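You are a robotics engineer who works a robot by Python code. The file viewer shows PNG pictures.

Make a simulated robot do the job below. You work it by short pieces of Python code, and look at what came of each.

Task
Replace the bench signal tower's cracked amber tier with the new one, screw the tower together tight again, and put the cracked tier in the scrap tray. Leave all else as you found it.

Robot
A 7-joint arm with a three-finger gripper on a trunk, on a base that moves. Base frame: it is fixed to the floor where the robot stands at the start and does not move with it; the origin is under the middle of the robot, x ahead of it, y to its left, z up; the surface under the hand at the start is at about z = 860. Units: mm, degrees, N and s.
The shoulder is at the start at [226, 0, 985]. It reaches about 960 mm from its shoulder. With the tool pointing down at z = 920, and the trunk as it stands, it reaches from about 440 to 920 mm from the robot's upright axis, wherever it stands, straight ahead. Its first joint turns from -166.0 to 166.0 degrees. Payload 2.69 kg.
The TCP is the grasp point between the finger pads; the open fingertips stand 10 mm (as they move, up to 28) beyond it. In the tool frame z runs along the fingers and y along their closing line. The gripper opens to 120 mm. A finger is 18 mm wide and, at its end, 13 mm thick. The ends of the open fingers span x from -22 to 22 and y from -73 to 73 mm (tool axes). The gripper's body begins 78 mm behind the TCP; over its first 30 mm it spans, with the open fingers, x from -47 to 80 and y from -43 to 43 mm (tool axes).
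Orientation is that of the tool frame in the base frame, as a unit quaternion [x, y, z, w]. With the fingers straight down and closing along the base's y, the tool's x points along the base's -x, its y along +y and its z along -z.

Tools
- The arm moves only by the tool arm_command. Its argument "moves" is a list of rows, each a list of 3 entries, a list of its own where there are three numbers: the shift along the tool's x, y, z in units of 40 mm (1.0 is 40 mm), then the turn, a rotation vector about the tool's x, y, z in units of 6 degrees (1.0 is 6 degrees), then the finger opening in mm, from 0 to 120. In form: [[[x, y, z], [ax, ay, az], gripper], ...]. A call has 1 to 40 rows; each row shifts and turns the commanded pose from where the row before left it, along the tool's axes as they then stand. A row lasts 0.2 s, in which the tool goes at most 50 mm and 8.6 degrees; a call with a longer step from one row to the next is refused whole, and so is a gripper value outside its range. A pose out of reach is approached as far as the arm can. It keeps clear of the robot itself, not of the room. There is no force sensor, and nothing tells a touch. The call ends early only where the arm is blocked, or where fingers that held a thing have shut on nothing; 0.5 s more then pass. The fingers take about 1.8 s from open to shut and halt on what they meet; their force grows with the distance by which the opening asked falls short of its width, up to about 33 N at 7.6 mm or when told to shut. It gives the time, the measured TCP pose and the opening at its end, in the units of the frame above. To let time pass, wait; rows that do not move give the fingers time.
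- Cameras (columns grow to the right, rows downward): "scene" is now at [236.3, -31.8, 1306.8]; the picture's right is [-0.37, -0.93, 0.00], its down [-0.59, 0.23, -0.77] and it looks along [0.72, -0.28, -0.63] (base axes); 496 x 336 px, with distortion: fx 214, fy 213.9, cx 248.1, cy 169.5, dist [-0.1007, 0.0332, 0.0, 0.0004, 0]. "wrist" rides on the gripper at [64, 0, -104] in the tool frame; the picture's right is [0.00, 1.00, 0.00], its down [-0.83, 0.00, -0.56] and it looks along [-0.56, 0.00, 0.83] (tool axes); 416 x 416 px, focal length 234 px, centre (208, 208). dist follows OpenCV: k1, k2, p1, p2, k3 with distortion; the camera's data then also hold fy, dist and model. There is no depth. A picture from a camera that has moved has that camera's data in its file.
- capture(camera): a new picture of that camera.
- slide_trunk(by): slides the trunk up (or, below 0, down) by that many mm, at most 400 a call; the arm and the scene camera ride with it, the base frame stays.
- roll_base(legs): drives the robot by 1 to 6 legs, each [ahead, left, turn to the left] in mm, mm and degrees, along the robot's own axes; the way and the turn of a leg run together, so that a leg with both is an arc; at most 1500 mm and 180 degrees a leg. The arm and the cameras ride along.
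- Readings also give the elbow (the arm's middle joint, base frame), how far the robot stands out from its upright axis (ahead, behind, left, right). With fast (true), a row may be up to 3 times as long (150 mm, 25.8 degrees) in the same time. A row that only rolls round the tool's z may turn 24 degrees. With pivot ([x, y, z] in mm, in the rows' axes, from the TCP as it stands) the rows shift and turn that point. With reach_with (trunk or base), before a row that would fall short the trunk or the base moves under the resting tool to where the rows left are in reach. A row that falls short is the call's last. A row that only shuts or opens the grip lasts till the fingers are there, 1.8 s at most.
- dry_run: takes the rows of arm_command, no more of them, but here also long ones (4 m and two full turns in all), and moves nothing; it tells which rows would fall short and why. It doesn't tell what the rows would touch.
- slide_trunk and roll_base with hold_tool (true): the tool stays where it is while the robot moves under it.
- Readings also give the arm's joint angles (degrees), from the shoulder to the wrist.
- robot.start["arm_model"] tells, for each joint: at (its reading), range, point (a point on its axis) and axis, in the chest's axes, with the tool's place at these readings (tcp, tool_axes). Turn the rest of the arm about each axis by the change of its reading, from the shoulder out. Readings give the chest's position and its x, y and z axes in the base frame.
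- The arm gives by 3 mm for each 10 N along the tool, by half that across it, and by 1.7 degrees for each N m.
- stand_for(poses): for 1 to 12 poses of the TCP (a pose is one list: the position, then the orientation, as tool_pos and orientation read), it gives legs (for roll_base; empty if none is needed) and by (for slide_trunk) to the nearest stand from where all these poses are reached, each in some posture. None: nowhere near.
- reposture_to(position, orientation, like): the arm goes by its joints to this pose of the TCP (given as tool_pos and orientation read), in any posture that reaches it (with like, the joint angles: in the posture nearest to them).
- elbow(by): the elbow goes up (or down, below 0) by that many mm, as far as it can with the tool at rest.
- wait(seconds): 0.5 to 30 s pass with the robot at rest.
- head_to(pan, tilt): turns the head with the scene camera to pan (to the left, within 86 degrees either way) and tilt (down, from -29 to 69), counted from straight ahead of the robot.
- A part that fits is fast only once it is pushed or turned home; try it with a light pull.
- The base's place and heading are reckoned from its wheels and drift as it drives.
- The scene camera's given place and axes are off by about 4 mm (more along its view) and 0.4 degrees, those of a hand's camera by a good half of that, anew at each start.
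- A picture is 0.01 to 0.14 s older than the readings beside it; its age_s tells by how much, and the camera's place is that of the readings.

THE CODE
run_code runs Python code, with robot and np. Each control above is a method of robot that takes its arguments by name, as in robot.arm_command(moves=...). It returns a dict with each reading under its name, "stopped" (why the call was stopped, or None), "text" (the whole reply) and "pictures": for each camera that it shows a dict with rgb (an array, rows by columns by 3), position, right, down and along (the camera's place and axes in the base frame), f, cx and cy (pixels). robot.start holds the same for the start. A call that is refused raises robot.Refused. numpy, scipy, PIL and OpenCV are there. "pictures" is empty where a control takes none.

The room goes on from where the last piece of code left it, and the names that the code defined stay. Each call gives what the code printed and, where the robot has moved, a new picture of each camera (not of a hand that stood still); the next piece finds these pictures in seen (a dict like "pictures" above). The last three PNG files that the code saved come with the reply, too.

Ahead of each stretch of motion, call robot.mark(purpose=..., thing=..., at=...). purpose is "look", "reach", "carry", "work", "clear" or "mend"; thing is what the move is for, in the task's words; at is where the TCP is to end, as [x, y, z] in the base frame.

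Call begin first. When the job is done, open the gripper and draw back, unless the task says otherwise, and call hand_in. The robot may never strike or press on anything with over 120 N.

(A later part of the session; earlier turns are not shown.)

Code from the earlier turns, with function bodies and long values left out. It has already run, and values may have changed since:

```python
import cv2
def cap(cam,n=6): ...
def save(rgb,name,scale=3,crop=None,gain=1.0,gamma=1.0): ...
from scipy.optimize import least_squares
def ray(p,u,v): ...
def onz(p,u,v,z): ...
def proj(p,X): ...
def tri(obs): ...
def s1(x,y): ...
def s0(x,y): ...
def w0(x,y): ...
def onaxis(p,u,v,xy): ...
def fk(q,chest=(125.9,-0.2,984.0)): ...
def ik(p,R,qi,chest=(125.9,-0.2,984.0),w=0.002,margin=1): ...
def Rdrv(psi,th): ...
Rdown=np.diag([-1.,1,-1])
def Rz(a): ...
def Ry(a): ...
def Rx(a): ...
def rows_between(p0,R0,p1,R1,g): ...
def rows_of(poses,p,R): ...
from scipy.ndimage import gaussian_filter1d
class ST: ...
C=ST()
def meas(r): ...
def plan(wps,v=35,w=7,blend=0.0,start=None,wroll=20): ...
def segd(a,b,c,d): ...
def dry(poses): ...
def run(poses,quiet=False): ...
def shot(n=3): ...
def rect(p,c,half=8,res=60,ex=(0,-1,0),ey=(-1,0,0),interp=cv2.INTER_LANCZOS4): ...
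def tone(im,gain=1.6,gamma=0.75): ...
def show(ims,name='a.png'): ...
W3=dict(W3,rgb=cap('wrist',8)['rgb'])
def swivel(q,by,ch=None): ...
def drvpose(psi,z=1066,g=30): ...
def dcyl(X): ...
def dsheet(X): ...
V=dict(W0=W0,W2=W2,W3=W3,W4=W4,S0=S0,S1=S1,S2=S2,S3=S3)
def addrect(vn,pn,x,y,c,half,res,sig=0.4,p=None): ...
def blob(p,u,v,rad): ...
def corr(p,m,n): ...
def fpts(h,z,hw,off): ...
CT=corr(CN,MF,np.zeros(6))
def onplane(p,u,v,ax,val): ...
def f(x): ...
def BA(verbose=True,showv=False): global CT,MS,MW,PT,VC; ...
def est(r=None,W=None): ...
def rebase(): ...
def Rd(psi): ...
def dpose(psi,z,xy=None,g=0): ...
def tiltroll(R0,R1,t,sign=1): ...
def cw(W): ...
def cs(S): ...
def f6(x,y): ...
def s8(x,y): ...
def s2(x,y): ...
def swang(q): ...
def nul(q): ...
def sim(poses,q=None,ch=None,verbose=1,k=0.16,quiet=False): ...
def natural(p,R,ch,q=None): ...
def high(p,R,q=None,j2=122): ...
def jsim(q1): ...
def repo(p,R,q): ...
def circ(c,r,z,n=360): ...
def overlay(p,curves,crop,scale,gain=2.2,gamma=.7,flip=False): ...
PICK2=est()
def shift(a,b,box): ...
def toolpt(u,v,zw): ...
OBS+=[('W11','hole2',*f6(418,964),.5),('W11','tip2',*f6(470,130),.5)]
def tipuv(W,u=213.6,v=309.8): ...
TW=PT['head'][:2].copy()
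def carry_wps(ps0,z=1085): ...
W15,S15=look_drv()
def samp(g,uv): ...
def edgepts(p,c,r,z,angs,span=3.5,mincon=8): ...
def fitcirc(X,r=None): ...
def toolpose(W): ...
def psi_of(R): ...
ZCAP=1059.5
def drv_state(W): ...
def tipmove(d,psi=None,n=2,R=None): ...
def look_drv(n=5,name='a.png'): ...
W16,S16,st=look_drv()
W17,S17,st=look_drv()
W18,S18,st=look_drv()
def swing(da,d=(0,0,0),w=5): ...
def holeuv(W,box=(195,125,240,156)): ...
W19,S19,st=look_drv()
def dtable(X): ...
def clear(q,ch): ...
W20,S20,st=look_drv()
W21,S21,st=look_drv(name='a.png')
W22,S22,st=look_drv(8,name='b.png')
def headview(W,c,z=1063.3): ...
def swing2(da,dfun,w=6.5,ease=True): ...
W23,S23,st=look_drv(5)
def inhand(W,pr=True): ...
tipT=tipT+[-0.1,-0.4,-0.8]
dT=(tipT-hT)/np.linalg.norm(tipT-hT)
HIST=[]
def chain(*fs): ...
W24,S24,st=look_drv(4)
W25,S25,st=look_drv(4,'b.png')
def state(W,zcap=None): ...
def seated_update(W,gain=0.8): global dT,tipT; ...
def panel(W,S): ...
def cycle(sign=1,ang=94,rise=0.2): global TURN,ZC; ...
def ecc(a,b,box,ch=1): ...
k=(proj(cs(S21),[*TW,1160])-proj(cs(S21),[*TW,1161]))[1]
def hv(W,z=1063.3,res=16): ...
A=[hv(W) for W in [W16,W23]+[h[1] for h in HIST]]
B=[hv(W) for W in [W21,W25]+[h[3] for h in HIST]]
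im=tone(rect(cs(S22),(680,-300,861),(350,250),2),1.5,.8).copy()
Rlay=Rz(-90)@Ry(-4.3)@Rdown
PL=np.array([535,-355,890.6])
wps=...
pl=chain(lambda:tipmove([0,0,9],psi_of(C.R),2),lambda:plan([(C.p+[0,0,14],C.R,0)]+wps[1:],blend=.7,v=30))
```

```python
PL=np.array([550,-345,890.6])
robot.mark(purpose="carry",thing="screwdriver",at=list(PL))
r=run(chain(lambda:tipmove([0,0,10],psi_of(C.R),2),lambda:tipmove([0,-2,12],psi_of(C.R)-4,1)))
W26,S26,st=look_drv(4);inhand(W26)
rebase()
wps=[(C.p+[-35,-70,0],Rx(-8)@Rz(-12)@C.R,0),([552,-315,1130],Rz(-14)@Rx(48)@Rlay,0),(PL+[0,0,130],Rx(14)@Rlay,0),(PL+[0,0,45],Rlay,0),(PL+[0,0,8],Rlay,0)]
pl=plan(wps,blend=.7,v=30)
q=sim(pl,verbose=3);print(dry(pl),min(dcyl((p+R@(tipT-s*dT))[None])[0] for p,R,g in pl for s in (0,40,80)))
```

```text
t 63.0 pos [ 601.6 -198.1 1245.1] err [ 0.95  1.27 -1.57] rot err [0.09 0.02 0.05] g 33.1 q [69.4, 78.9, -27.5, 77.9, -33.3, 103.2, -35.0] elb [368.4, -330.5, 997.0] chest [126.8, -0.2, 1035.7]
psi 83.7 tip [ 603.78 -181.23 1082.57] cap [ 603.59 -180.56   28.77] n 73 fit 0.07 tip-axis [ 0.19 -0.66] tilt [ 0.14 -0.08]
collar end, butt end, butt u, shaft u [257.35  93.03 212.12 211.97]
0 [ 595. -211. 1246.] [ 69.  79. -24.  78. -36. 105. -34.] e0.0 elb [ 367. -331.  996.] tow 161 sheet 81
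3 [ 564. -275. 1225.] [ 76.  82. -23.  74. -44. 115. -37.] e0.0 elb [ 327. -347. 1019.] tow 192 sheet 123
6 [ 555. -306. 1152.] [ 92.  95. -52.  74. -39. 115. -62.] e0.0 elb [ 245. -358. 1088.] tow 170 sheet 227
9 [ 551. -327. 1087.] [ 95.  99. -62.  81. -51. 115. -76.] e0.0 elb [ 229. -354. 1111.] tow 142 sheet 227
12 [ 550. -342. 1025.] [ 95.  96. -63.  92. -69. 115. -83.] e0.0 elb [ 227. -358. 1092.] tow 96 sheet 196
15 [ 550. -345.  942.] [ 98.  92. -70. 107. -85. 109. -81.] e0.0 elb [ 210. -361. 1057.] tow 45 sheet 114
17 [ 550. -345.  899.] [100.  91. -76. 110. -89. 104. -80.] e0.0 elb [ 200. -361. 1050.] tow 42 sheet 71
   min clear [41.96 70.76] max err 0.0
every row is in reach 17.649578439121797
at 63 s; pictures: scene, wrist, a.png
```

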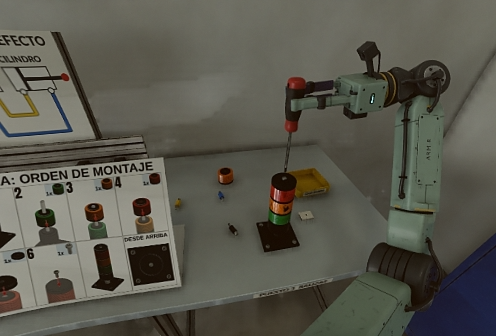

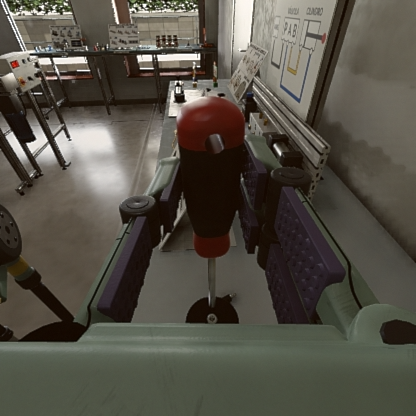

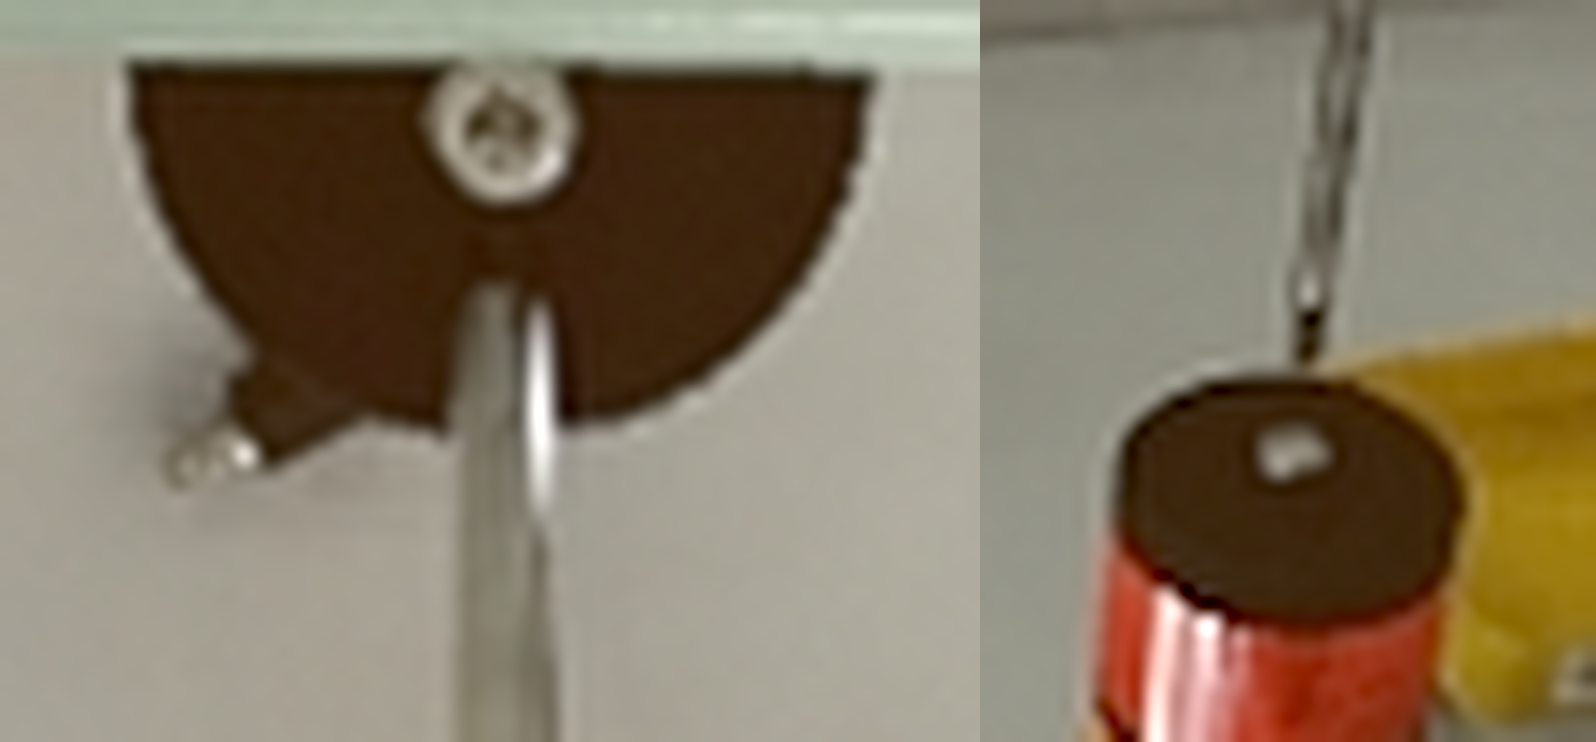

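```python
r=run(pl)
W27,S27=shot(3);inhand(W27);print(est(),PICK2[1][2])
```

```text
t 67.1 pos [ 547.7 -345.3  902.4] err [-2.3 -0.3  3.8] rot err [ 0.33  0.24 -0.09] g 33.1 q [101.8, 102.3, -83.5, 109.7, -80.1, 92.6, -81.4] elb [186.5, -350.6, 1115.5] chest [126.1, -1.3, 1035.4]
collar end, butt end, butt u, shaft u [257.37  93.24 210.46 213.46]
(array([ 548.2 , -345.23,  902.53]), array([[-0.  ,  1.  , -0.  ],
       [ 1.  ,  0.  , -0.07],
       [-0.07, -0.  , -1.  ]])) [-0.08  0.   -1.  ]
at 67 s; pictures: scene, wrist
```

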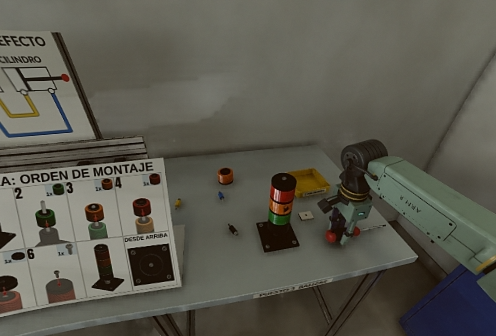

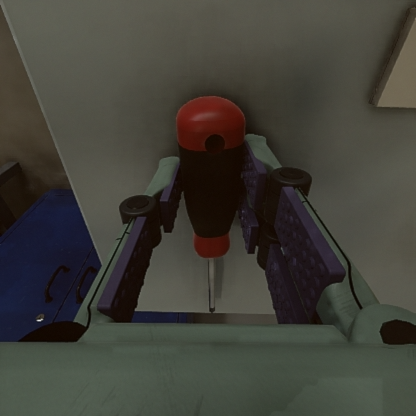

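```python
rebase()
p=np.array([C.p[0],C.p[1],890.0])
r=run([(p+[0,0,5],Rlay,0),(p+[0,0,1.5],Rlay,0),(p,Rlay,0)]);print(est()[0])
LAY=est()
if LAY[0][2]<892:
    r=run([(p,Rlay,46)])
    W28,S28=shot(3)
    save(W28['rgb'][::-1,::-1],'a.png',3,None,2.2,.7)
```

```text
t 67.9 pos [ 549.1 -343.7  891.9] err [0.9  1.53 1.9 ] rot err [-0.4  -0.48  0.1 ] g 33.1 q [102.1, 101.6, -84.5, 110.9, -81.8, 91.3, -80.6] elb [185.6, -352.3, 1110.8] chest [125.8, -1.1, 1035.7]
[ 549.3  -343.81  891.3 ]
t 68.7 pos [ 547.2 -344.8  888.7] err [-1.    0.43 -1.3 ] rot err [-0.32 -0.1  -0.4 ] g 46.1 q [101.9, 101.6, -84.8, 110.8, -81.8, 91.4, -80.2] elb [187.6, -353.1, 1110.6] chest [126.0, -1.2, 1035.4]
at 69 s; pictures: scene, wrist, a.png
```

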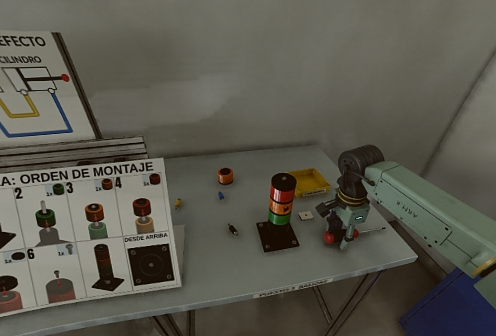

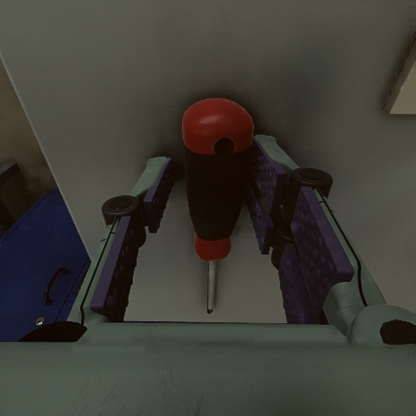

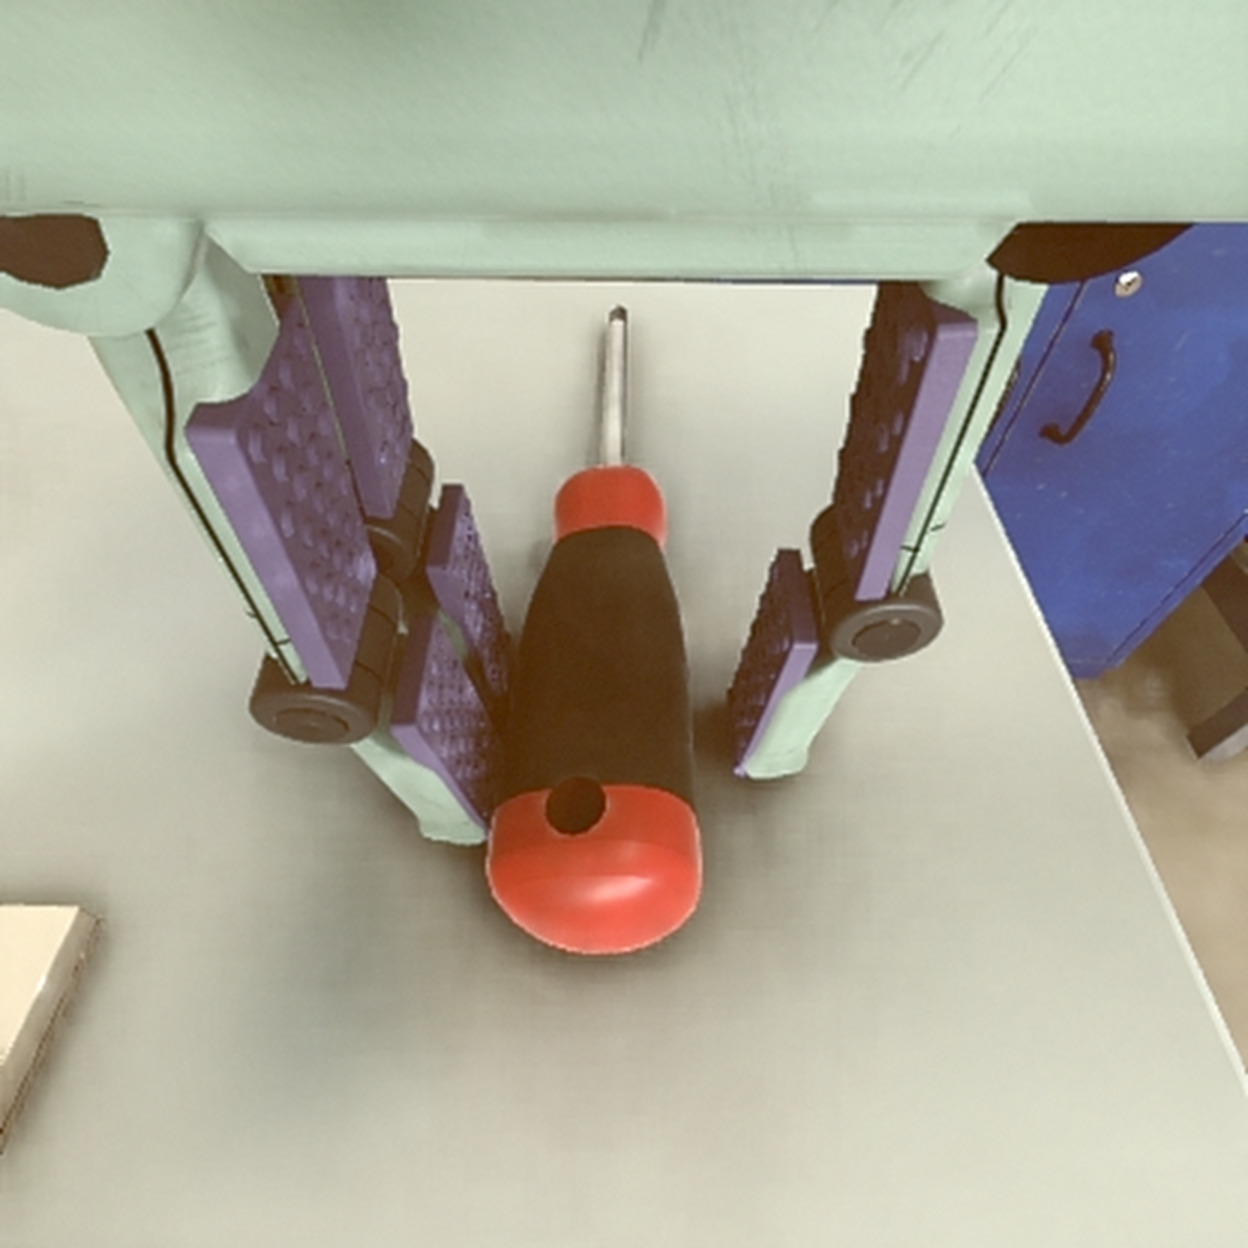

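```python
def Rv(phi): return Rz(phi)@Rdown
def vpath(wps,v=35,w=8,blend=.7,start=None,phi0=None):
    """upright tool path; wps: (p,phi,g) with phi unwrapped"""
    p=start if start is not None else C.p;Ps=[np.r_[p,C.phi if phi0 is None else phi0]];ts=[0];Gs=[C.g]
    for p1,ph,g in wps:
        a=np.r_[p1,ph].astype(float);d=a-Ps[-1];ts.append(ts[-1]+max(np.linalg.norm(d[:3])/v,abs(d[3])/w,1e-3));Ps.append(a);Gs.append(g)
    ts=np.array(ts);Tt=ts[-1];N=2001;tt=np.linspace(0,Tt,N);X=np.array([np.interp(tt,ts,np.array(Ps)[:,i]) for i in range(4)]).T
    if blend and len(wps)>1:
        s=blend/Tt*N;k=min(N-1,int(4*s)+1);X=gaussian_filter1d(np.r_[2*X[0]-X[k:0:-1],X,2*X[-1]-X[-2:-k-2:-1]],s,axis=0,mode='nearest')[k:k+N]
    n=int(np.ceil(Tt+1)) if Tt>.5 else 1;wt=np.ones(n)
    if n>1: wt[0]=wt[-1]=.5
    out=[]
    for a in np.cumsum(wt)/wt.sum():
        x=X[int(round(a*(N-1)))];out.append((x[:3],Rv(x[3]),Gs[min(len(Gs)-1,max(1,np.searchsorted(ts,a*Tt-1e-9)))]))
    out[-1]=(Ps[-1][:3],Rv(Ps[-1][3]),Gs[-1]);vpath.phi=Ps[-1][3]
    return out
def vrun(wps,quiet=False,**k):
    ps=vpath(wps,**k);r=run(ps,quiet);C.phi=vpath.phi;return r
TW=np.array([604.0,-180.8]);TOP=1066
robot.mark(purpose="clear",thing="screwdriver",at=[550,-345,960])
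r=run(plan([(C.p+[2,0,20],Rlay,48),(C.p+[2,0,70],Rv(-90),48)],v=28,blend=.3))
W29,S29=shot(3)
C.phi=-90
wps=[([560,-325,1040],-125,24),([585,-260,1118],-200,24),([*TW,1118],-285,24),([*TW,1106],-295,24)]
ps=vpath(wps,w=20,v=30);sim(ps,verbose=2);print(dry(ps))
```

```text
t 69.9 pos [ 550.3 -343.9  958.2] err [ 0.1   1.33 -1.8 ] rot err [-0.24 -0.24 -0.49] g 48.7 q [101.2, 105.0, -78.1, 104.4, -72.6, 97.3, -83.7] elb [192.5, -345.5, 1137.5] chest [126.1, -1.3, 1035.4]
0 [ 552. -342.  974.] [100. 105. -76. 103. -72. 100. -78.] e0.0 elb [ 197. -347. 1138.] tow 45 sheet 146
2 [ 559. -327. 1027.] [ 98. 109. -72. 100. -67. 104. -52.] e0.0 elb [ 211. -339. 1164.] tow 60 sheet 199
4 [ 570. -300. 1070.] [ 96. 114. -70.  97. -62. 105. -16.] e0.0 elb [ 226. -326. 1195.] tow 78 sheet 228
6 [ 582. -267. 1107.] [ 94. 121. -70.  95. -56. 105.  23.] e0.0 elb [ 240. -305. 1232.] tow 88 sheet 228
8 [ 592. -233. 1118.] [ 92. 124. -69.  95. -53. 104.  64.] e0.0 elb [ 251. -294. 1247.] tow 87 sheet 228
10 [ 600. -198. 1117.] [ 88. 124. -68.  97. -52. 104. 107.] e0.0 elb [ 267. -291. 1248.] tow 85 sheet 228
12 [ 604. -181. 1106.] [ 87. 124. -69. 100. -52. 102. 138.] e0.0 elb [ 273. -291. 1247.] tow 73 sheet 222
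   min clear [ 45.42 145.91] max err 0.0
every row is in reach
at 70 s; pictures: scene, wrist
```

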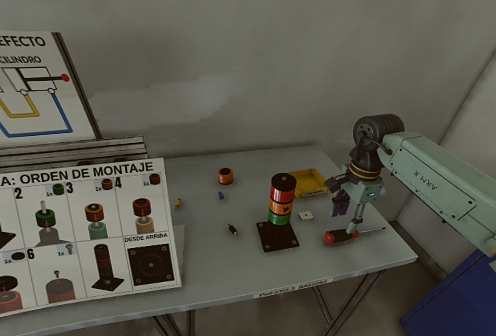

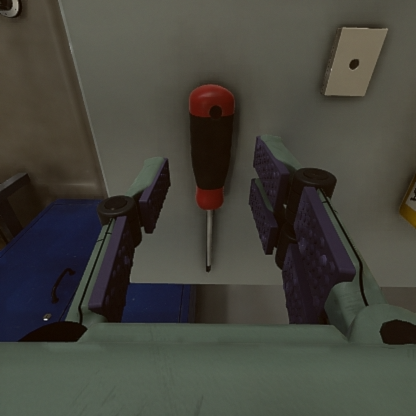

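```python
robot.mark(purpose="reach",thing="tower's top screw",at=[*TW,1088])
wps=[([560,-325,1040],-125,24),([585,-260,1118],-205,24),([*TW,1118],-305,24),([*TW,1106],-315,24)]
try: r=vrun(wps,w=20,v=30)
except robot.Refused as e:
    print('refused',e)
W30,S30=shot(5);print(est())
save(W30['rgb'][::-1,::-1],'a.png',6,(125,150,285,330),2,.7)
```

```text
refused row 2 steps farther than a row can; nothing moved
(array([ 550.18, -343.68,  957.99]), array([[ 0.01,  1.  ,  0.  ],
       [ 1.  , -0.01, -0.  ],
       [-0.  ,  0.  , -1.  ]]))
at 70 s; pictures: scene, wrist, a.png
```

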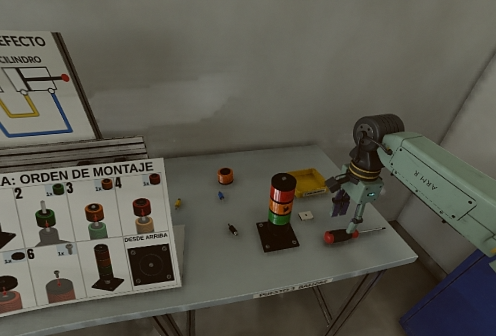

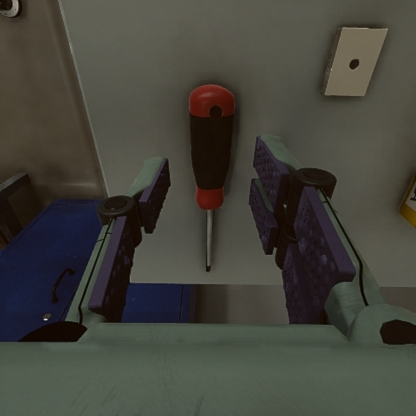

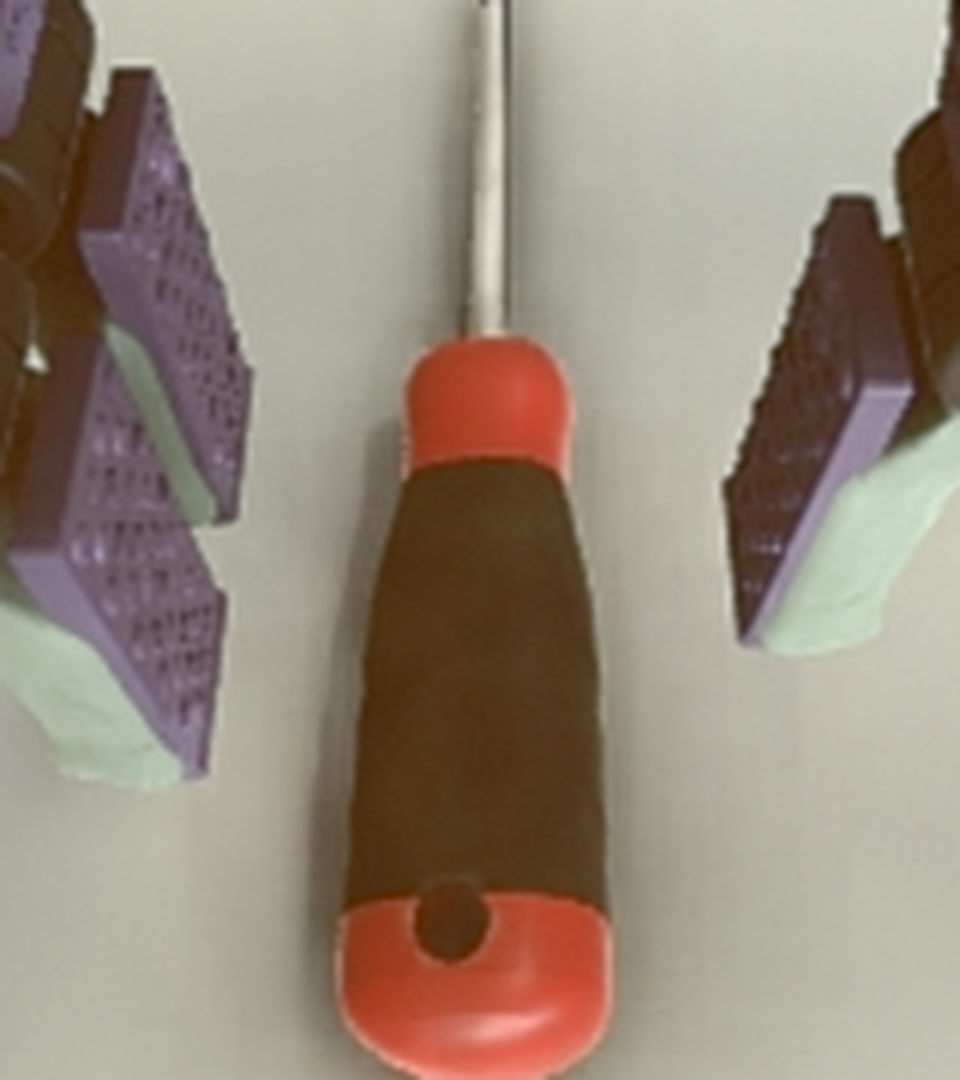

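```python
wps=[([560,-325,1040],-160,24),([585,-260,1118],-240,24),([*TW,1118],-305,24),([*TW,1106],-315,24)]
r=vrun(wps,w=8.4,v=30,blend=1.0)
W30,S30=shot(5);print(est())
save(W30['rgb'][::-1,::-1],'a.png',6,(125,150,285,330),2,.7)
save(S30['rgb'],'b.png',10,(245,115,325,205),1.4,.7)
```

```text
t 76.0 pos [ 604.3 -179.7 1101.9] err [ 0.3  1.1 -4.1] rot err [-0.15  0.06 -0.23] g 23.9 q [81.6, 112.8, -61.5, 100.3, -60.7, 111.5, 165.4] elb [304.8, -315.3, 1189.8] chest [126.3, -0.2, 1034.4]
(array([ 604.42, -179.23, 1101.7 ]), array([[-0.71, -0.71, -0.  ],
       [-0.71,  0.71, -0.  ],
       [ 0.  , -0.  , -1.  ]]))
at 76 s; pictures: scene, wrist, a.png, b.png
```

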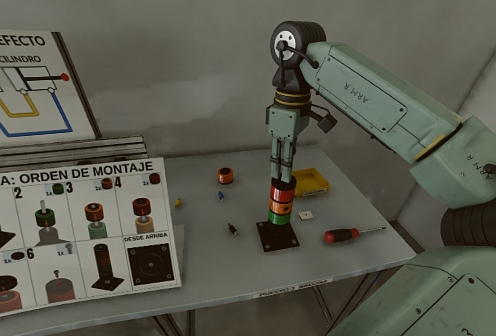

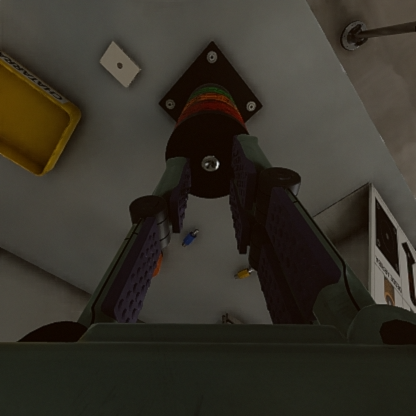

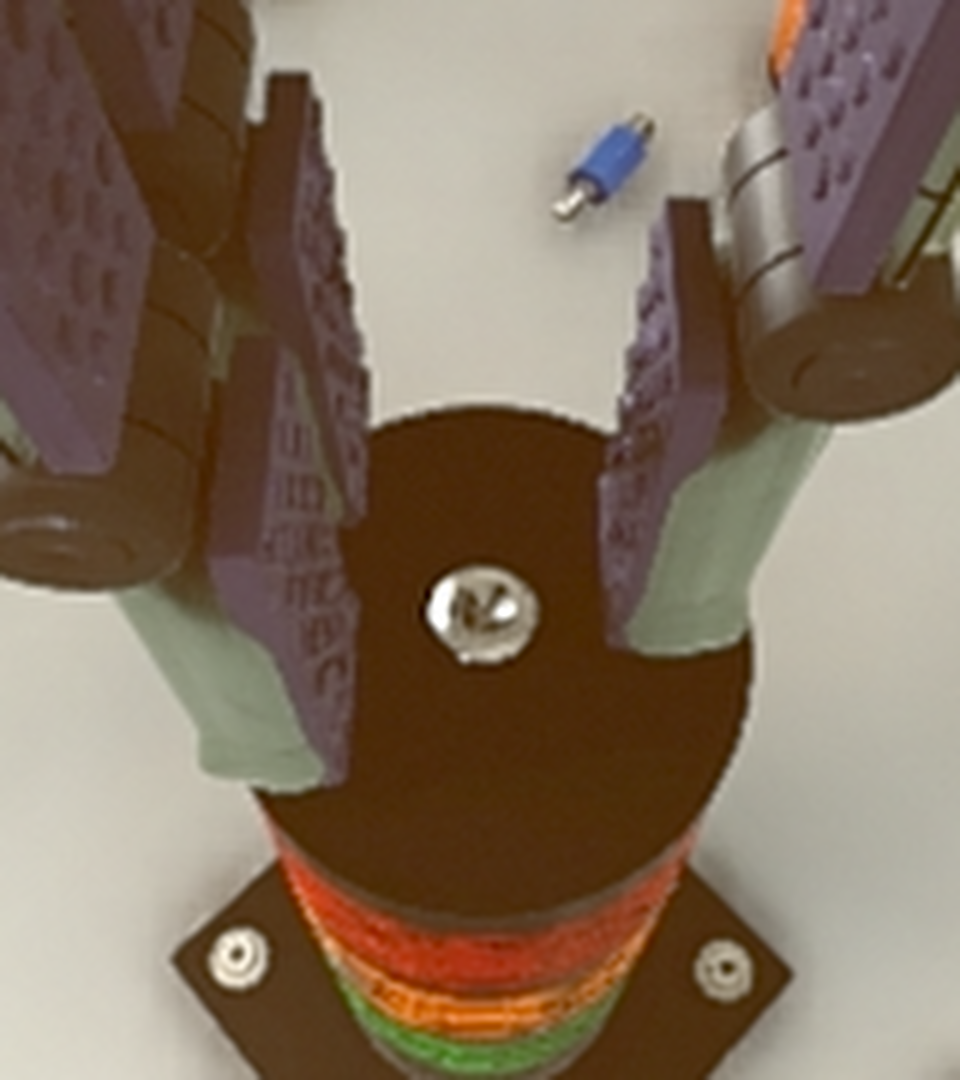

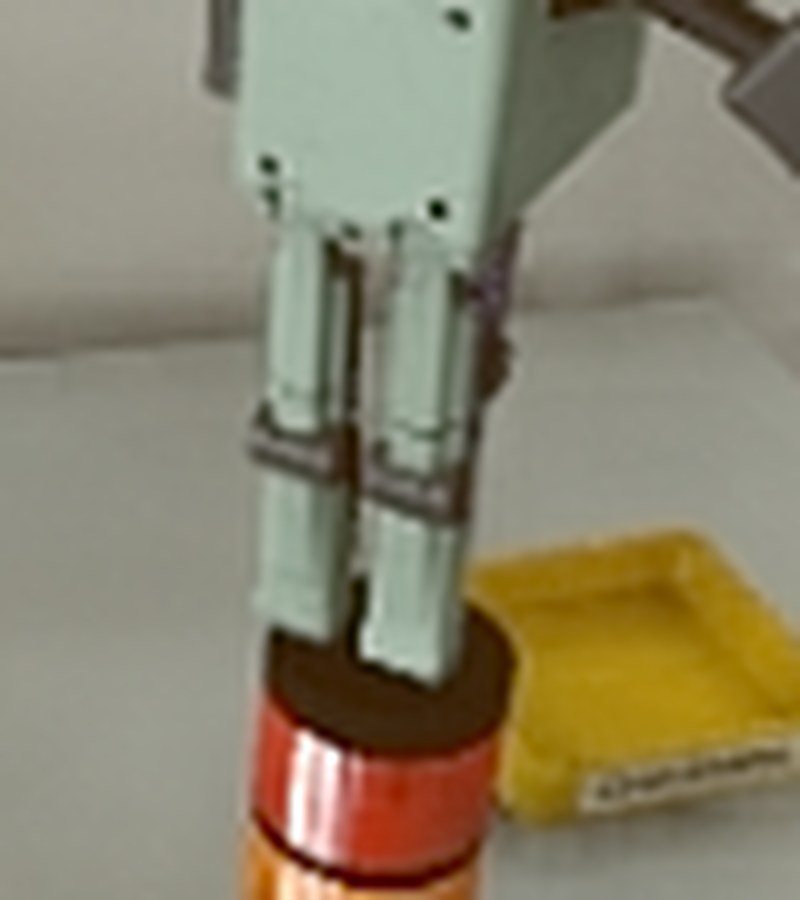

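```python
V.update(W29=W29,W30=W30,W15=W15,W22=W22,W26=W26,W23=W23)
for pn,(u,v) in dict(FR=(170,104),NR=(212,57),NL=(251,106)).items():
    a,b=blob(W30,u,v,7.5);print(pn,a,b)
    if pn!='FR':OBS.append(('W30',pn,a,b,.4))
def dblob(p,u,v,rad):
    q=dict(p,rgb=255-p['rgb']);return blob(q,u,v,rad)
OBS+=[('W30','holder',*dblob(W30,119.5,65.5,5.5),.3),('W29','holder',*dblob(W29,354,64,9),.4),('W30','blue',416-(125+612/6),416-(150+165/6),.6)]
print(OBS[-3:])
for vn in ('W15','W22','W26','W23'):
    tip,c,R,e=state(V[vn]);OBS.append((vn,'capc',*proj(cw(V[vn]),[c[0],c[1],ZCAP]),.2))
c=fitcirc(edgepts(cw(W3),TW,29,ZCAP,np.r_[-135:35:2]))[0];OBS.append(('W3','capc',*proj(cw(W3),[c[0],c[1],ZCAP]),.3))
X=edgepts(cw(W30),TW,29,ZCAP,45+np.r_[-26:22:1],span=2.5);c=fitcirc(X,28.8);print(c);c=c[0];OBS.append(('W30','capc',*proj(cw(W30),[c[0],c[1],ZCAP]),.5))
EXTRA=[lambda P:((P['FL']+P['NR'])[:2]/2-P['capc'][:2])/0.4,lambda P:(P['head']-P['capc'])[:2]/0.3,lambda P:np.array([P['FL'][2]-P['NL'][2],P['FL'][2]-P['NR'][2]])/0.3]
BA(showv=True)
c=PT['capc']
show([overlay(VC['W30'],[circ(c,29,c[2],120),circ(c,29,c[2]-6,120),circ(c,5,c[2]+1.3,40),circ(c,3.2,c[2]+5,4+1)],(160,85,260,205),8,2.2,flip=True),tone(rect(VC['W30'],c+[0,0,4.5],(5.5,8),60),1.8,.9)])
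```

```text
FR 170.2906575225302 104.18364177406517
NR 212.11630134755396 57.011673234492655
NL 251.19290690950652 106.17953913145227
[('W30', 'holder', np.float64(119.84377747241395), np.float64(65.67876137991392), 0.3), ('W29', 'holder', np.float64(354.202023919355), np.float64(64.10487675338247), 0.4), ('W30', 'blue', 189.0, 238.5, 0.6)]
(array([ 603.75, -179.98,   29.  ]), np.float64(0.07626460195592699), 48)
MW [-0.77  1.59  3.72 -0.01 -0.37 -0.11] [0.32 0.35 0.42 0.08 0.09 0.07]
MS [-0.11  1.7  -2.72 -0.01  0.21  0.  ] [1.26 1.36 1.13 0.13 0.12 0.11]
rms 0.49641284457374646
FL [ 642.43 -144.    868.94] [0.48 0.4  0.88]
NL [ 566.   -142.    868.94] [0.42 0.41 0.88]
NR [ 564.4  -218.05  868.91] [0.42 0.44 0.89]
black [644.8  -60.03 866.22] [0.9  0.6  1.74]
blue [797.69 -42.29 867.02] [0.59 0.48 1.  ]
bluepin [771.28 -47.12 864.88] [0.56 0.62 1.34]
capc [ 603.47 -181.04 1060.31] [0.35 0.31 0.7 ]
head [ 603.49 -181.11 1064.4 ] [0.42 0.38 0.8 ]
holder [ 650.74 -291.78  867.96] [0.78 0.56 1.51]
hole [848.94  34.05 892.29] [1.07 0.4  1.4 ]
hole2 [827.69 105.95 888.6 ] [1.31 0.42 3.68]
newtop [890.08 -70.26 902.62] [0.77 0.54 0.82]
shBR [503.17  83.34 867.62] [0.8  0.83 2.2 ]
shTR [ 653.53   79.53 1125.14] [1.94 0.55 1.66]
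tip2 [1006.71   67.56  866.11] [2.33 0.6  1.8 ]
tipd [1031.56   38.36  867.54] [2.91 0.69 1.96]
yel [808.33  99.77 868.34] [0.7  0.47 2.37]
S0 [0.1  0.04 0.01 0.   0.01 0.01]
S1 [-0.13 -0.16  0.   -0.01  0.02  0.  ]
S2 [ 0.07  0.06  0.1   0.03 -0.01 -0.02]
S3 [-0.03 -0.05 -0.13 -0.02 -0.01  0.01]
W0 [ 0.31  0.79  0.15 -0.04  0.09 -0.03]
W10 [ 0.33 -0.34 -0.07 -0.01 -0.   -0.01]
W11 [-0.07  0.58 -0.22  0.02  0.01  0.01]
W15 [-0.17  0.21 -0.1  -0.02 -0.01  0.01]
W2 [ 0.03 -0.63  0.09  0.01 -0.08 -0.03]
W22 [-0.39  0.03  0.    0.   -0.03  0.01]
W23 [-0.11 -0.03 -0.05 -0.01  0.   -0.  ]
W26 [ 0.05  0.07  0.03  0.01  0.   -0.  ]
W29 [ 0.12 -0.01  0.06 -0.    0.01  0.01]
W3 [ 0.52  0.42 -0.14 -0.01  0.03 -0.01]
W30 [-0.11 -0.63 -0.05  0.01 -0.02 -0.02]
W4 [-0.72 -0.31 -0.29  0.04 -0.03  0.01]
W5 [ 0.21 -0.14  0.17 -0.   -0.03  0.03]
W8 [ 0.1   0.19  0.53 -0.02  0.03  0.01]
W9 [-0.18 -0.04 -0.07  0.01 -0.01  0.  ]
at 76 s; pictures: a.png
```

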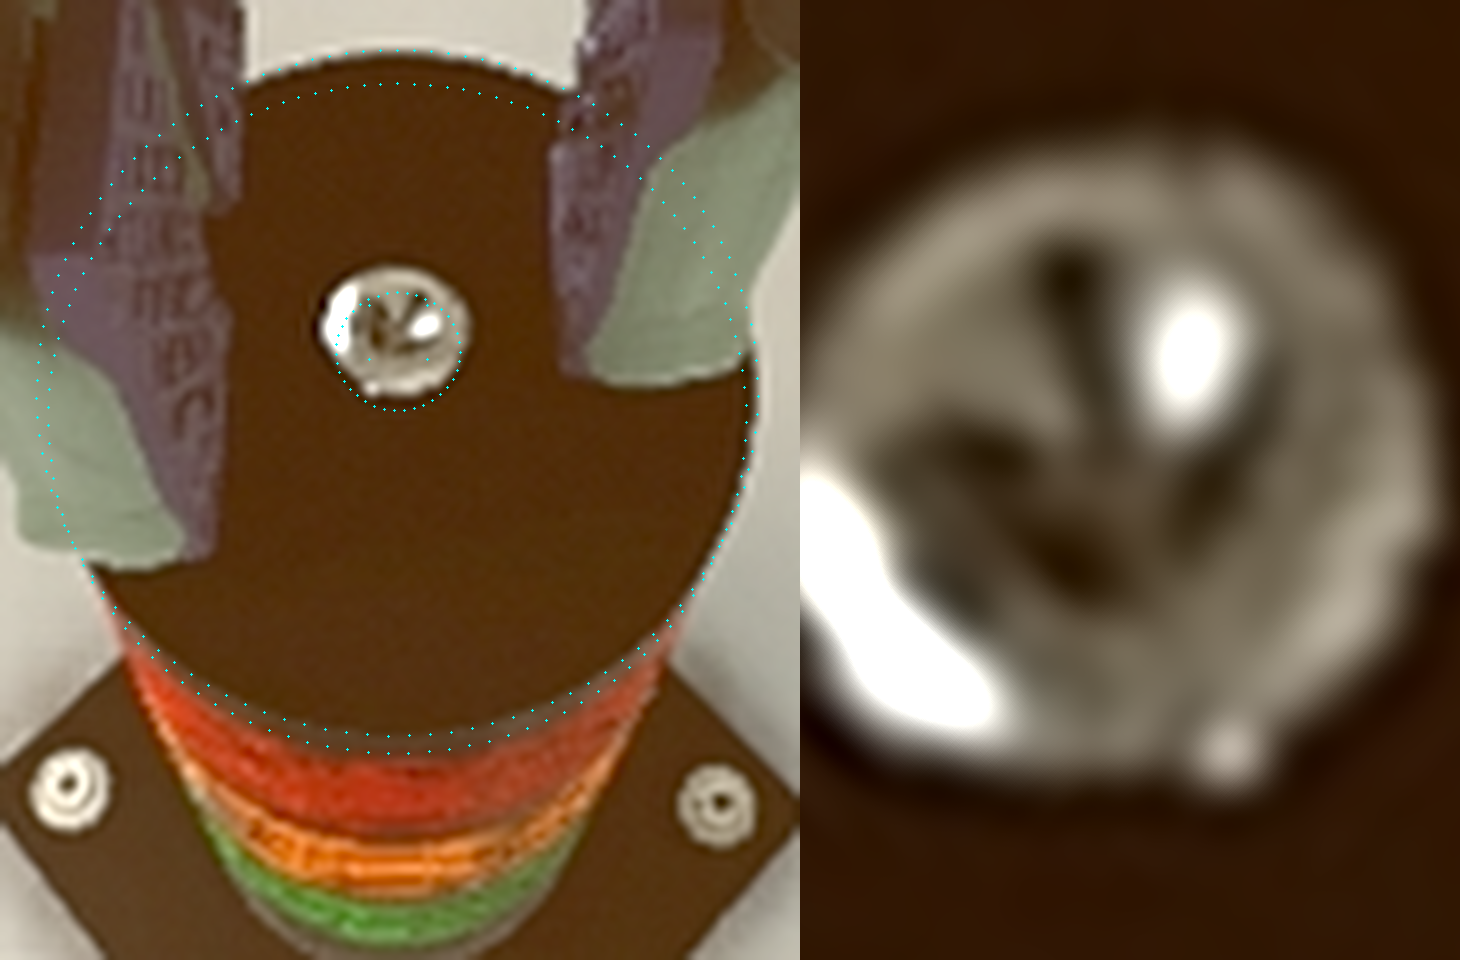

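```python
TW=PT['capc'][:2].copy();ZCAP=PT['capc'][2]
def tcam(W):
    """camera in a level frame whose origin is the TCP (world axes)"""
    R=toolpose(W)[1];return dict(W,position=R@CT['position'],right=R@CT['right'],down=R@CT['down'],along=R@CT['along']),R
def edges_uv(p,g,c,r,z,angs,span=3,mincon=8,pol=1):
    out=[];s=np.linspace(-span,span,61)
    for a in np.radians(angs):
        X=np.c_[c[0]+(r+s)*np.cos(a),c[1]+(r+s)*np.sin(a),np.full(len(s),z)];uv=proj(p,X);I=samp(g,uv)*pol
        d=gaussian_filter1d(I,0.45/(s[1]-s[0]),order=1);k=np.argmax(d[3:-3])+3
        if I[min(60,k+int(1.2/(s[1]-s[0])))]-I[max(0,k-int(1.2/(s[1]-s[0])))]<mincon: continue
        t=np.clip(0.5*(d[k-1]-d[k+1])/(d[k-1]-2*d[k]+d[k+1]-1e-12),-1,1);out.append(uv[k]+t*(uv[k+1]-uv[k]))
    return np.array(out).reshape(-1,2)
def rays(p,uv):
    D=((uv[:,:1]-p['cx'])/p['f'])*p['right']+((uv[:,1:]-p['cy'])/p['f'])*p['down']+p['along'];return D
def ringres(p,uv,c,r,z):
    D=rays(p,uv);X=p['position']+D*((z-p['position'][2])/D[:,2:]);return np.linalg.norm(X[:,:2]-c[:2],axis=1)-r
CAPT=6.5;RC=28.8
def capfit(W,half=None,pr=True):
    p,R=tcam(W);tp=toolpose(W)[0];c=np.r_[TW,ZCAP]-tp;f=np.degrees(np.arctan2(-R[1,0],-R[0,0]))
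    half=half or 12
    I=W['rgb'].astype(float)
    for it in range(2):
        far=edges_uv(p,I[...,1],c,RC,c[2],f+np.arange(-half,half+.1,1.),span=3.5 if it==0 else 2)
        near=edges_uv(p,I[...,0]-I[...,1],c,RC,c[2]-CAPT,f+180+np.arange(-48,48.1,2.),span=2.5 if it==0 else 1.8,mincon=6)
        s=least_squares(lambda x:np.r_[ringres(p,far,x,RC,x[2]),ringres(p,near,x,RC,x[2]-CAPT),(x[2]-(ZCAP-tp[2]))*.03],c,loss='cauchy',f_scale=.15);c=s.x
    if pr: print('cap rel. TCP',c,'tool',R.T@c,'n',len(far),len(near),'res %.2f'%np.median(np.abs(s.fun)),'by readings',np.r_[TW,ZCAP]-tp)
    return c
c=capfit(W30,20);c=capfit(W30,6)
print(np.r_[TW,ZCAP]-est()[0])
```

```text
cap rel. TCP [ -1.49  -2.21 -39.6 ] tool [ 2.47 -0.39 39.61] n 41 48 res 0.10 by readings [ -0.98  -2.3  -41.16]
cap rel. TCP [ -1.52  -2.23 -39.37] tool [ 2.51 -0.38 39.38] n 13 48 res 0.09 by readings [ -0.98  -2.3  -41.16]
[ -0.95  -1.81 -41.39]
at 76 s; pictures: none, as the robot has not moved
```

```python
RC=29.0;CAPT=7.5
c=capfit(W30,20)
rebase();C.phi=-315
r=vrun([(C.p+[-1.0,-1.9,-11.8],-315,17)],v=8)
W31,S31=shot(4);c=capfit(W31,12);print(est()[0])
def fview(W,S,scale=9):
    return [overlay(W,[],(170,110,250,210),scale,2.2,flip=True),overlay(S,[],(258,150,308,200),2*scale,1.4)]
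show(fview(W31,S31))
```

```text
cap rel. TCP [ -1.06  -1.76 -40.95] tool [ 1.84 -0.38 40.96] n 41 49 res 0.10 by readings [ -0.98  -2.3  -41.16]
t 76.8 pos [ 602.6 -180.2 1088.9] err [-0.82  0.93 -1.  ] rot err [-0.21 -0.09 -0.23] g 16.9 q [83.1, 113.2, -63.1, 102.0, -60.4, 109.1, 164.7] elb [297.4, -317.0, 1193.1] chest [126.3, -0.2, 1034.6]
cap rel. TCP [  0.41  -0.38 -29.37] tool [-0.12 -0.42 29.38] n 25 48 res 0.08 by readings [  1.44  -0.53 -29.26]
[ 602.39 -180.35 1089.27]
at 77 s; pictures: scene, wrist, a.png
```

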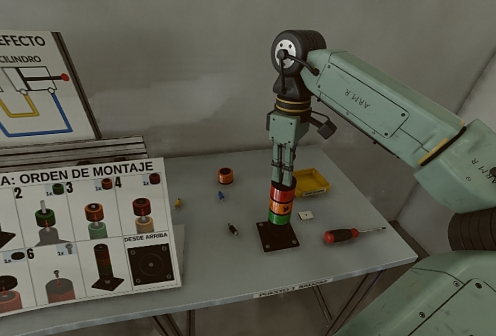

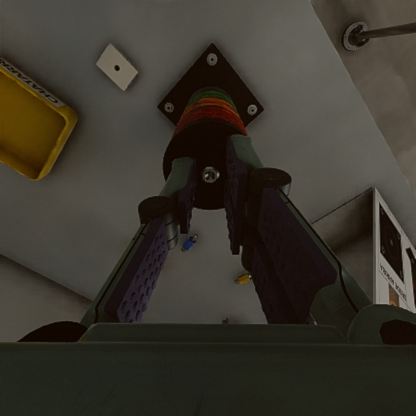

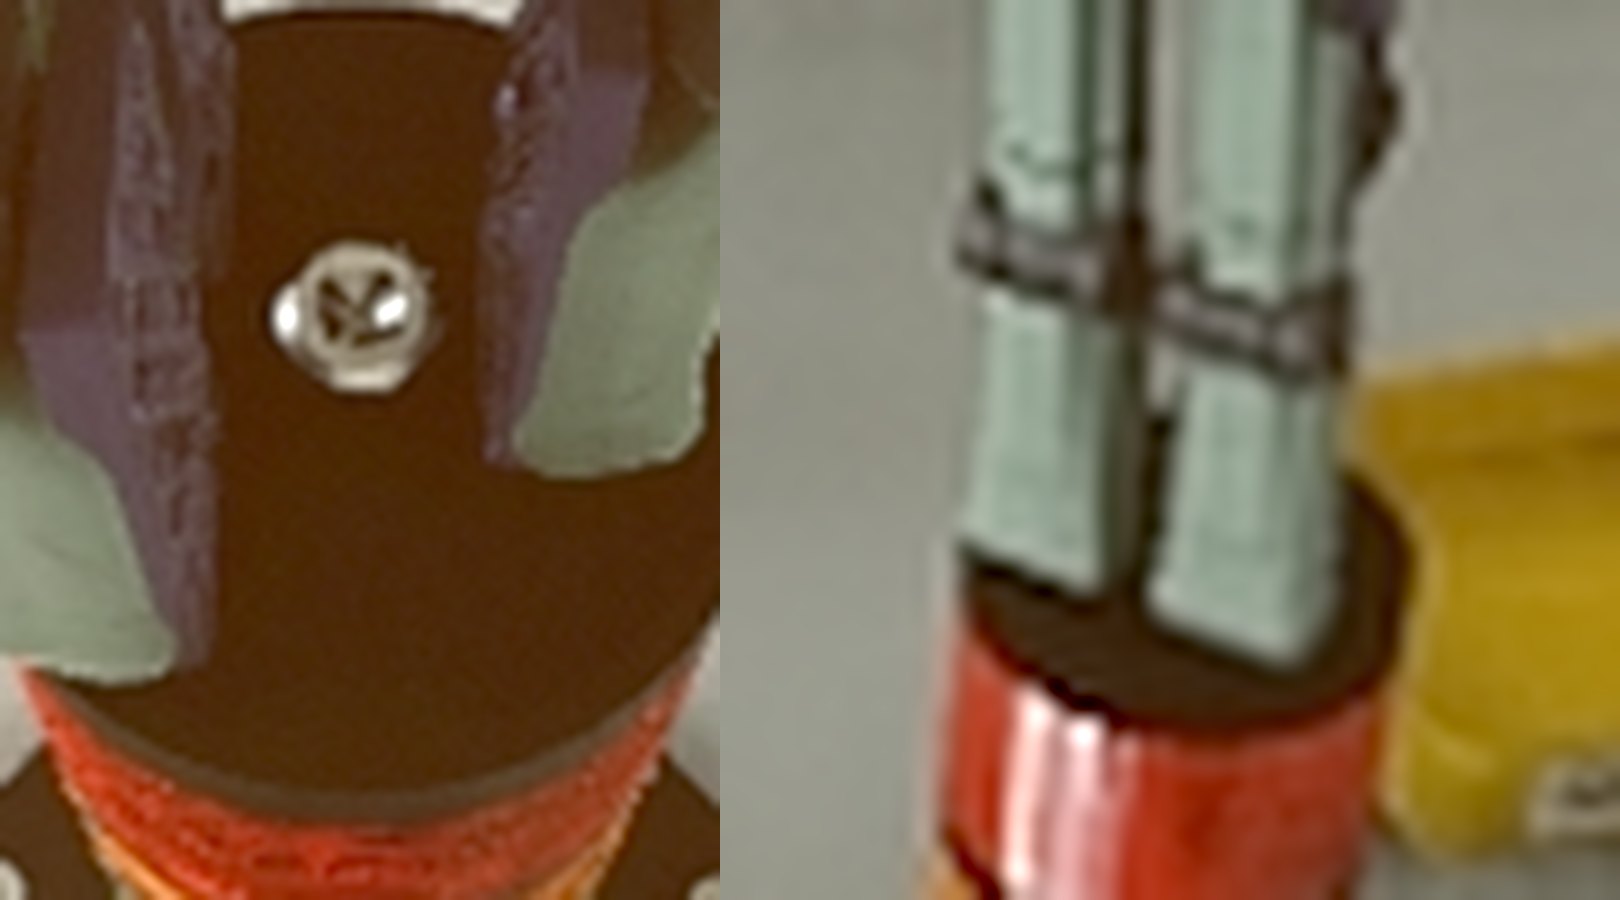

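```python
p=C.p+C.R@[-0.1,-1.0,1.1]
r=run([(p,C.R,17),(p,C.R,0)])
W32,S32=shot(4);c=capfit(W32,6);print(est()[0])
show(fview(W32,S32))
```

```text
t 77.6 pos [ 604.5 -180.2 1088.6] err [ 0.3   1.57 -0.2 ] rot err [-0.15  0.06 -0.23] g 7.7 q [82.9, 113.2, -63.4, 101.6, -60.5, 109.0, 164.5] elb [298.0, -320.1, 1188.7] chest [126.2, 0.0, 1034.7]
cap rel. TCP [ -1.03   0.4  -29.03] tool [ 0.44  1.07 29.03] n 13 48 res 0.08 by readings [ -0.62   0.12 -28.58]
[ 604.31 -180.79 1088.71]
at 78 s; pictures: scene, wrist, a.png
```

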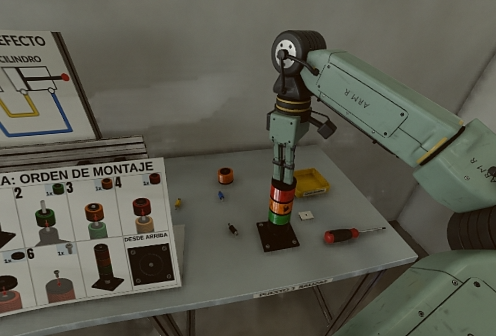

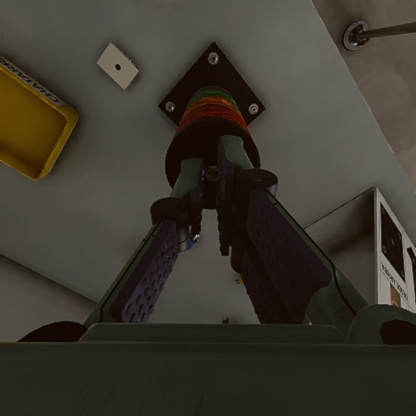

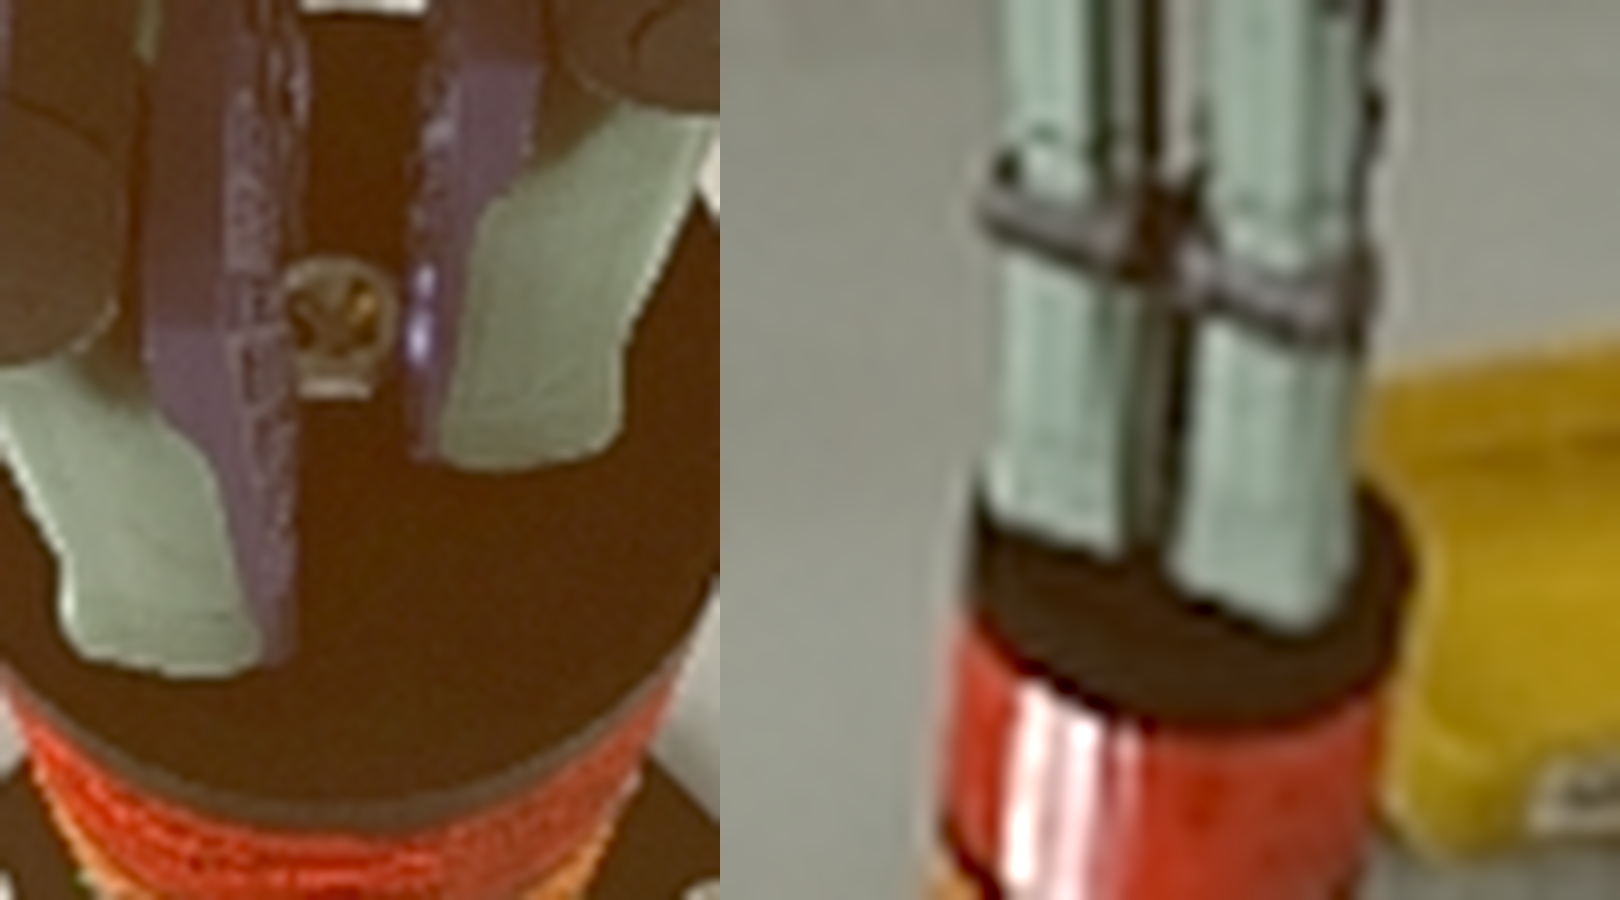

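```python
SC=np.array([0,1.05,0.])
def roll(da,dz=0,w=20,shift=True):
    n=int(np.ceil(abs(da)/w+1));wt=np.ones(n);wt[0]=wt[-1]=.5;c0=C.p+C.R@SC;out=[]
    for u in np.cumsum(wt)/wt.sum():
        R=C.R@Rz(-da*u);out.append((c0-R@SC-C.R[:,2]*dz*u if shift else C.p,R,C.g))
    return out
robot.mark(purpose="work",thing="tower's top screw (spin out)",at=[*TW,1091])
try: r=run(roll(50,0.15,w=15));print('shift ok')
except robot.Refused as e:
    print(e);r=run(roll(50,w=15,shift=False))
C.phi+=50
W33,S33=shot(4);c=capfit(W33,6);print(est()[0])
show([fview(W32,S32)[0],fview(W33,S33)[0]])
```

```text
t 79.0 pos [ 604.8 -179.1 1089.5] err [0.3  1.83 0.55] rot err [ 0.09 -0.24  0.19] g 7.5 q [81.6, 111.0, -61.7, 101.5, -61.8, 111.1, 115.5] elb [304.2, -323.2, 1179.7] chest [126.2, 0.0, 1034.3]
shift ok
cap rel. TCP [ -1.17  -0.79 -30.17] tool [ 0.73  1.31 30.17] n 12 47 res 0.05 by readings [ -1.35  -0.27 -28.59]
[ 604.9  -179.94 1089.2 ]
at 79 s; pictures: scene, wrist, a.png
```

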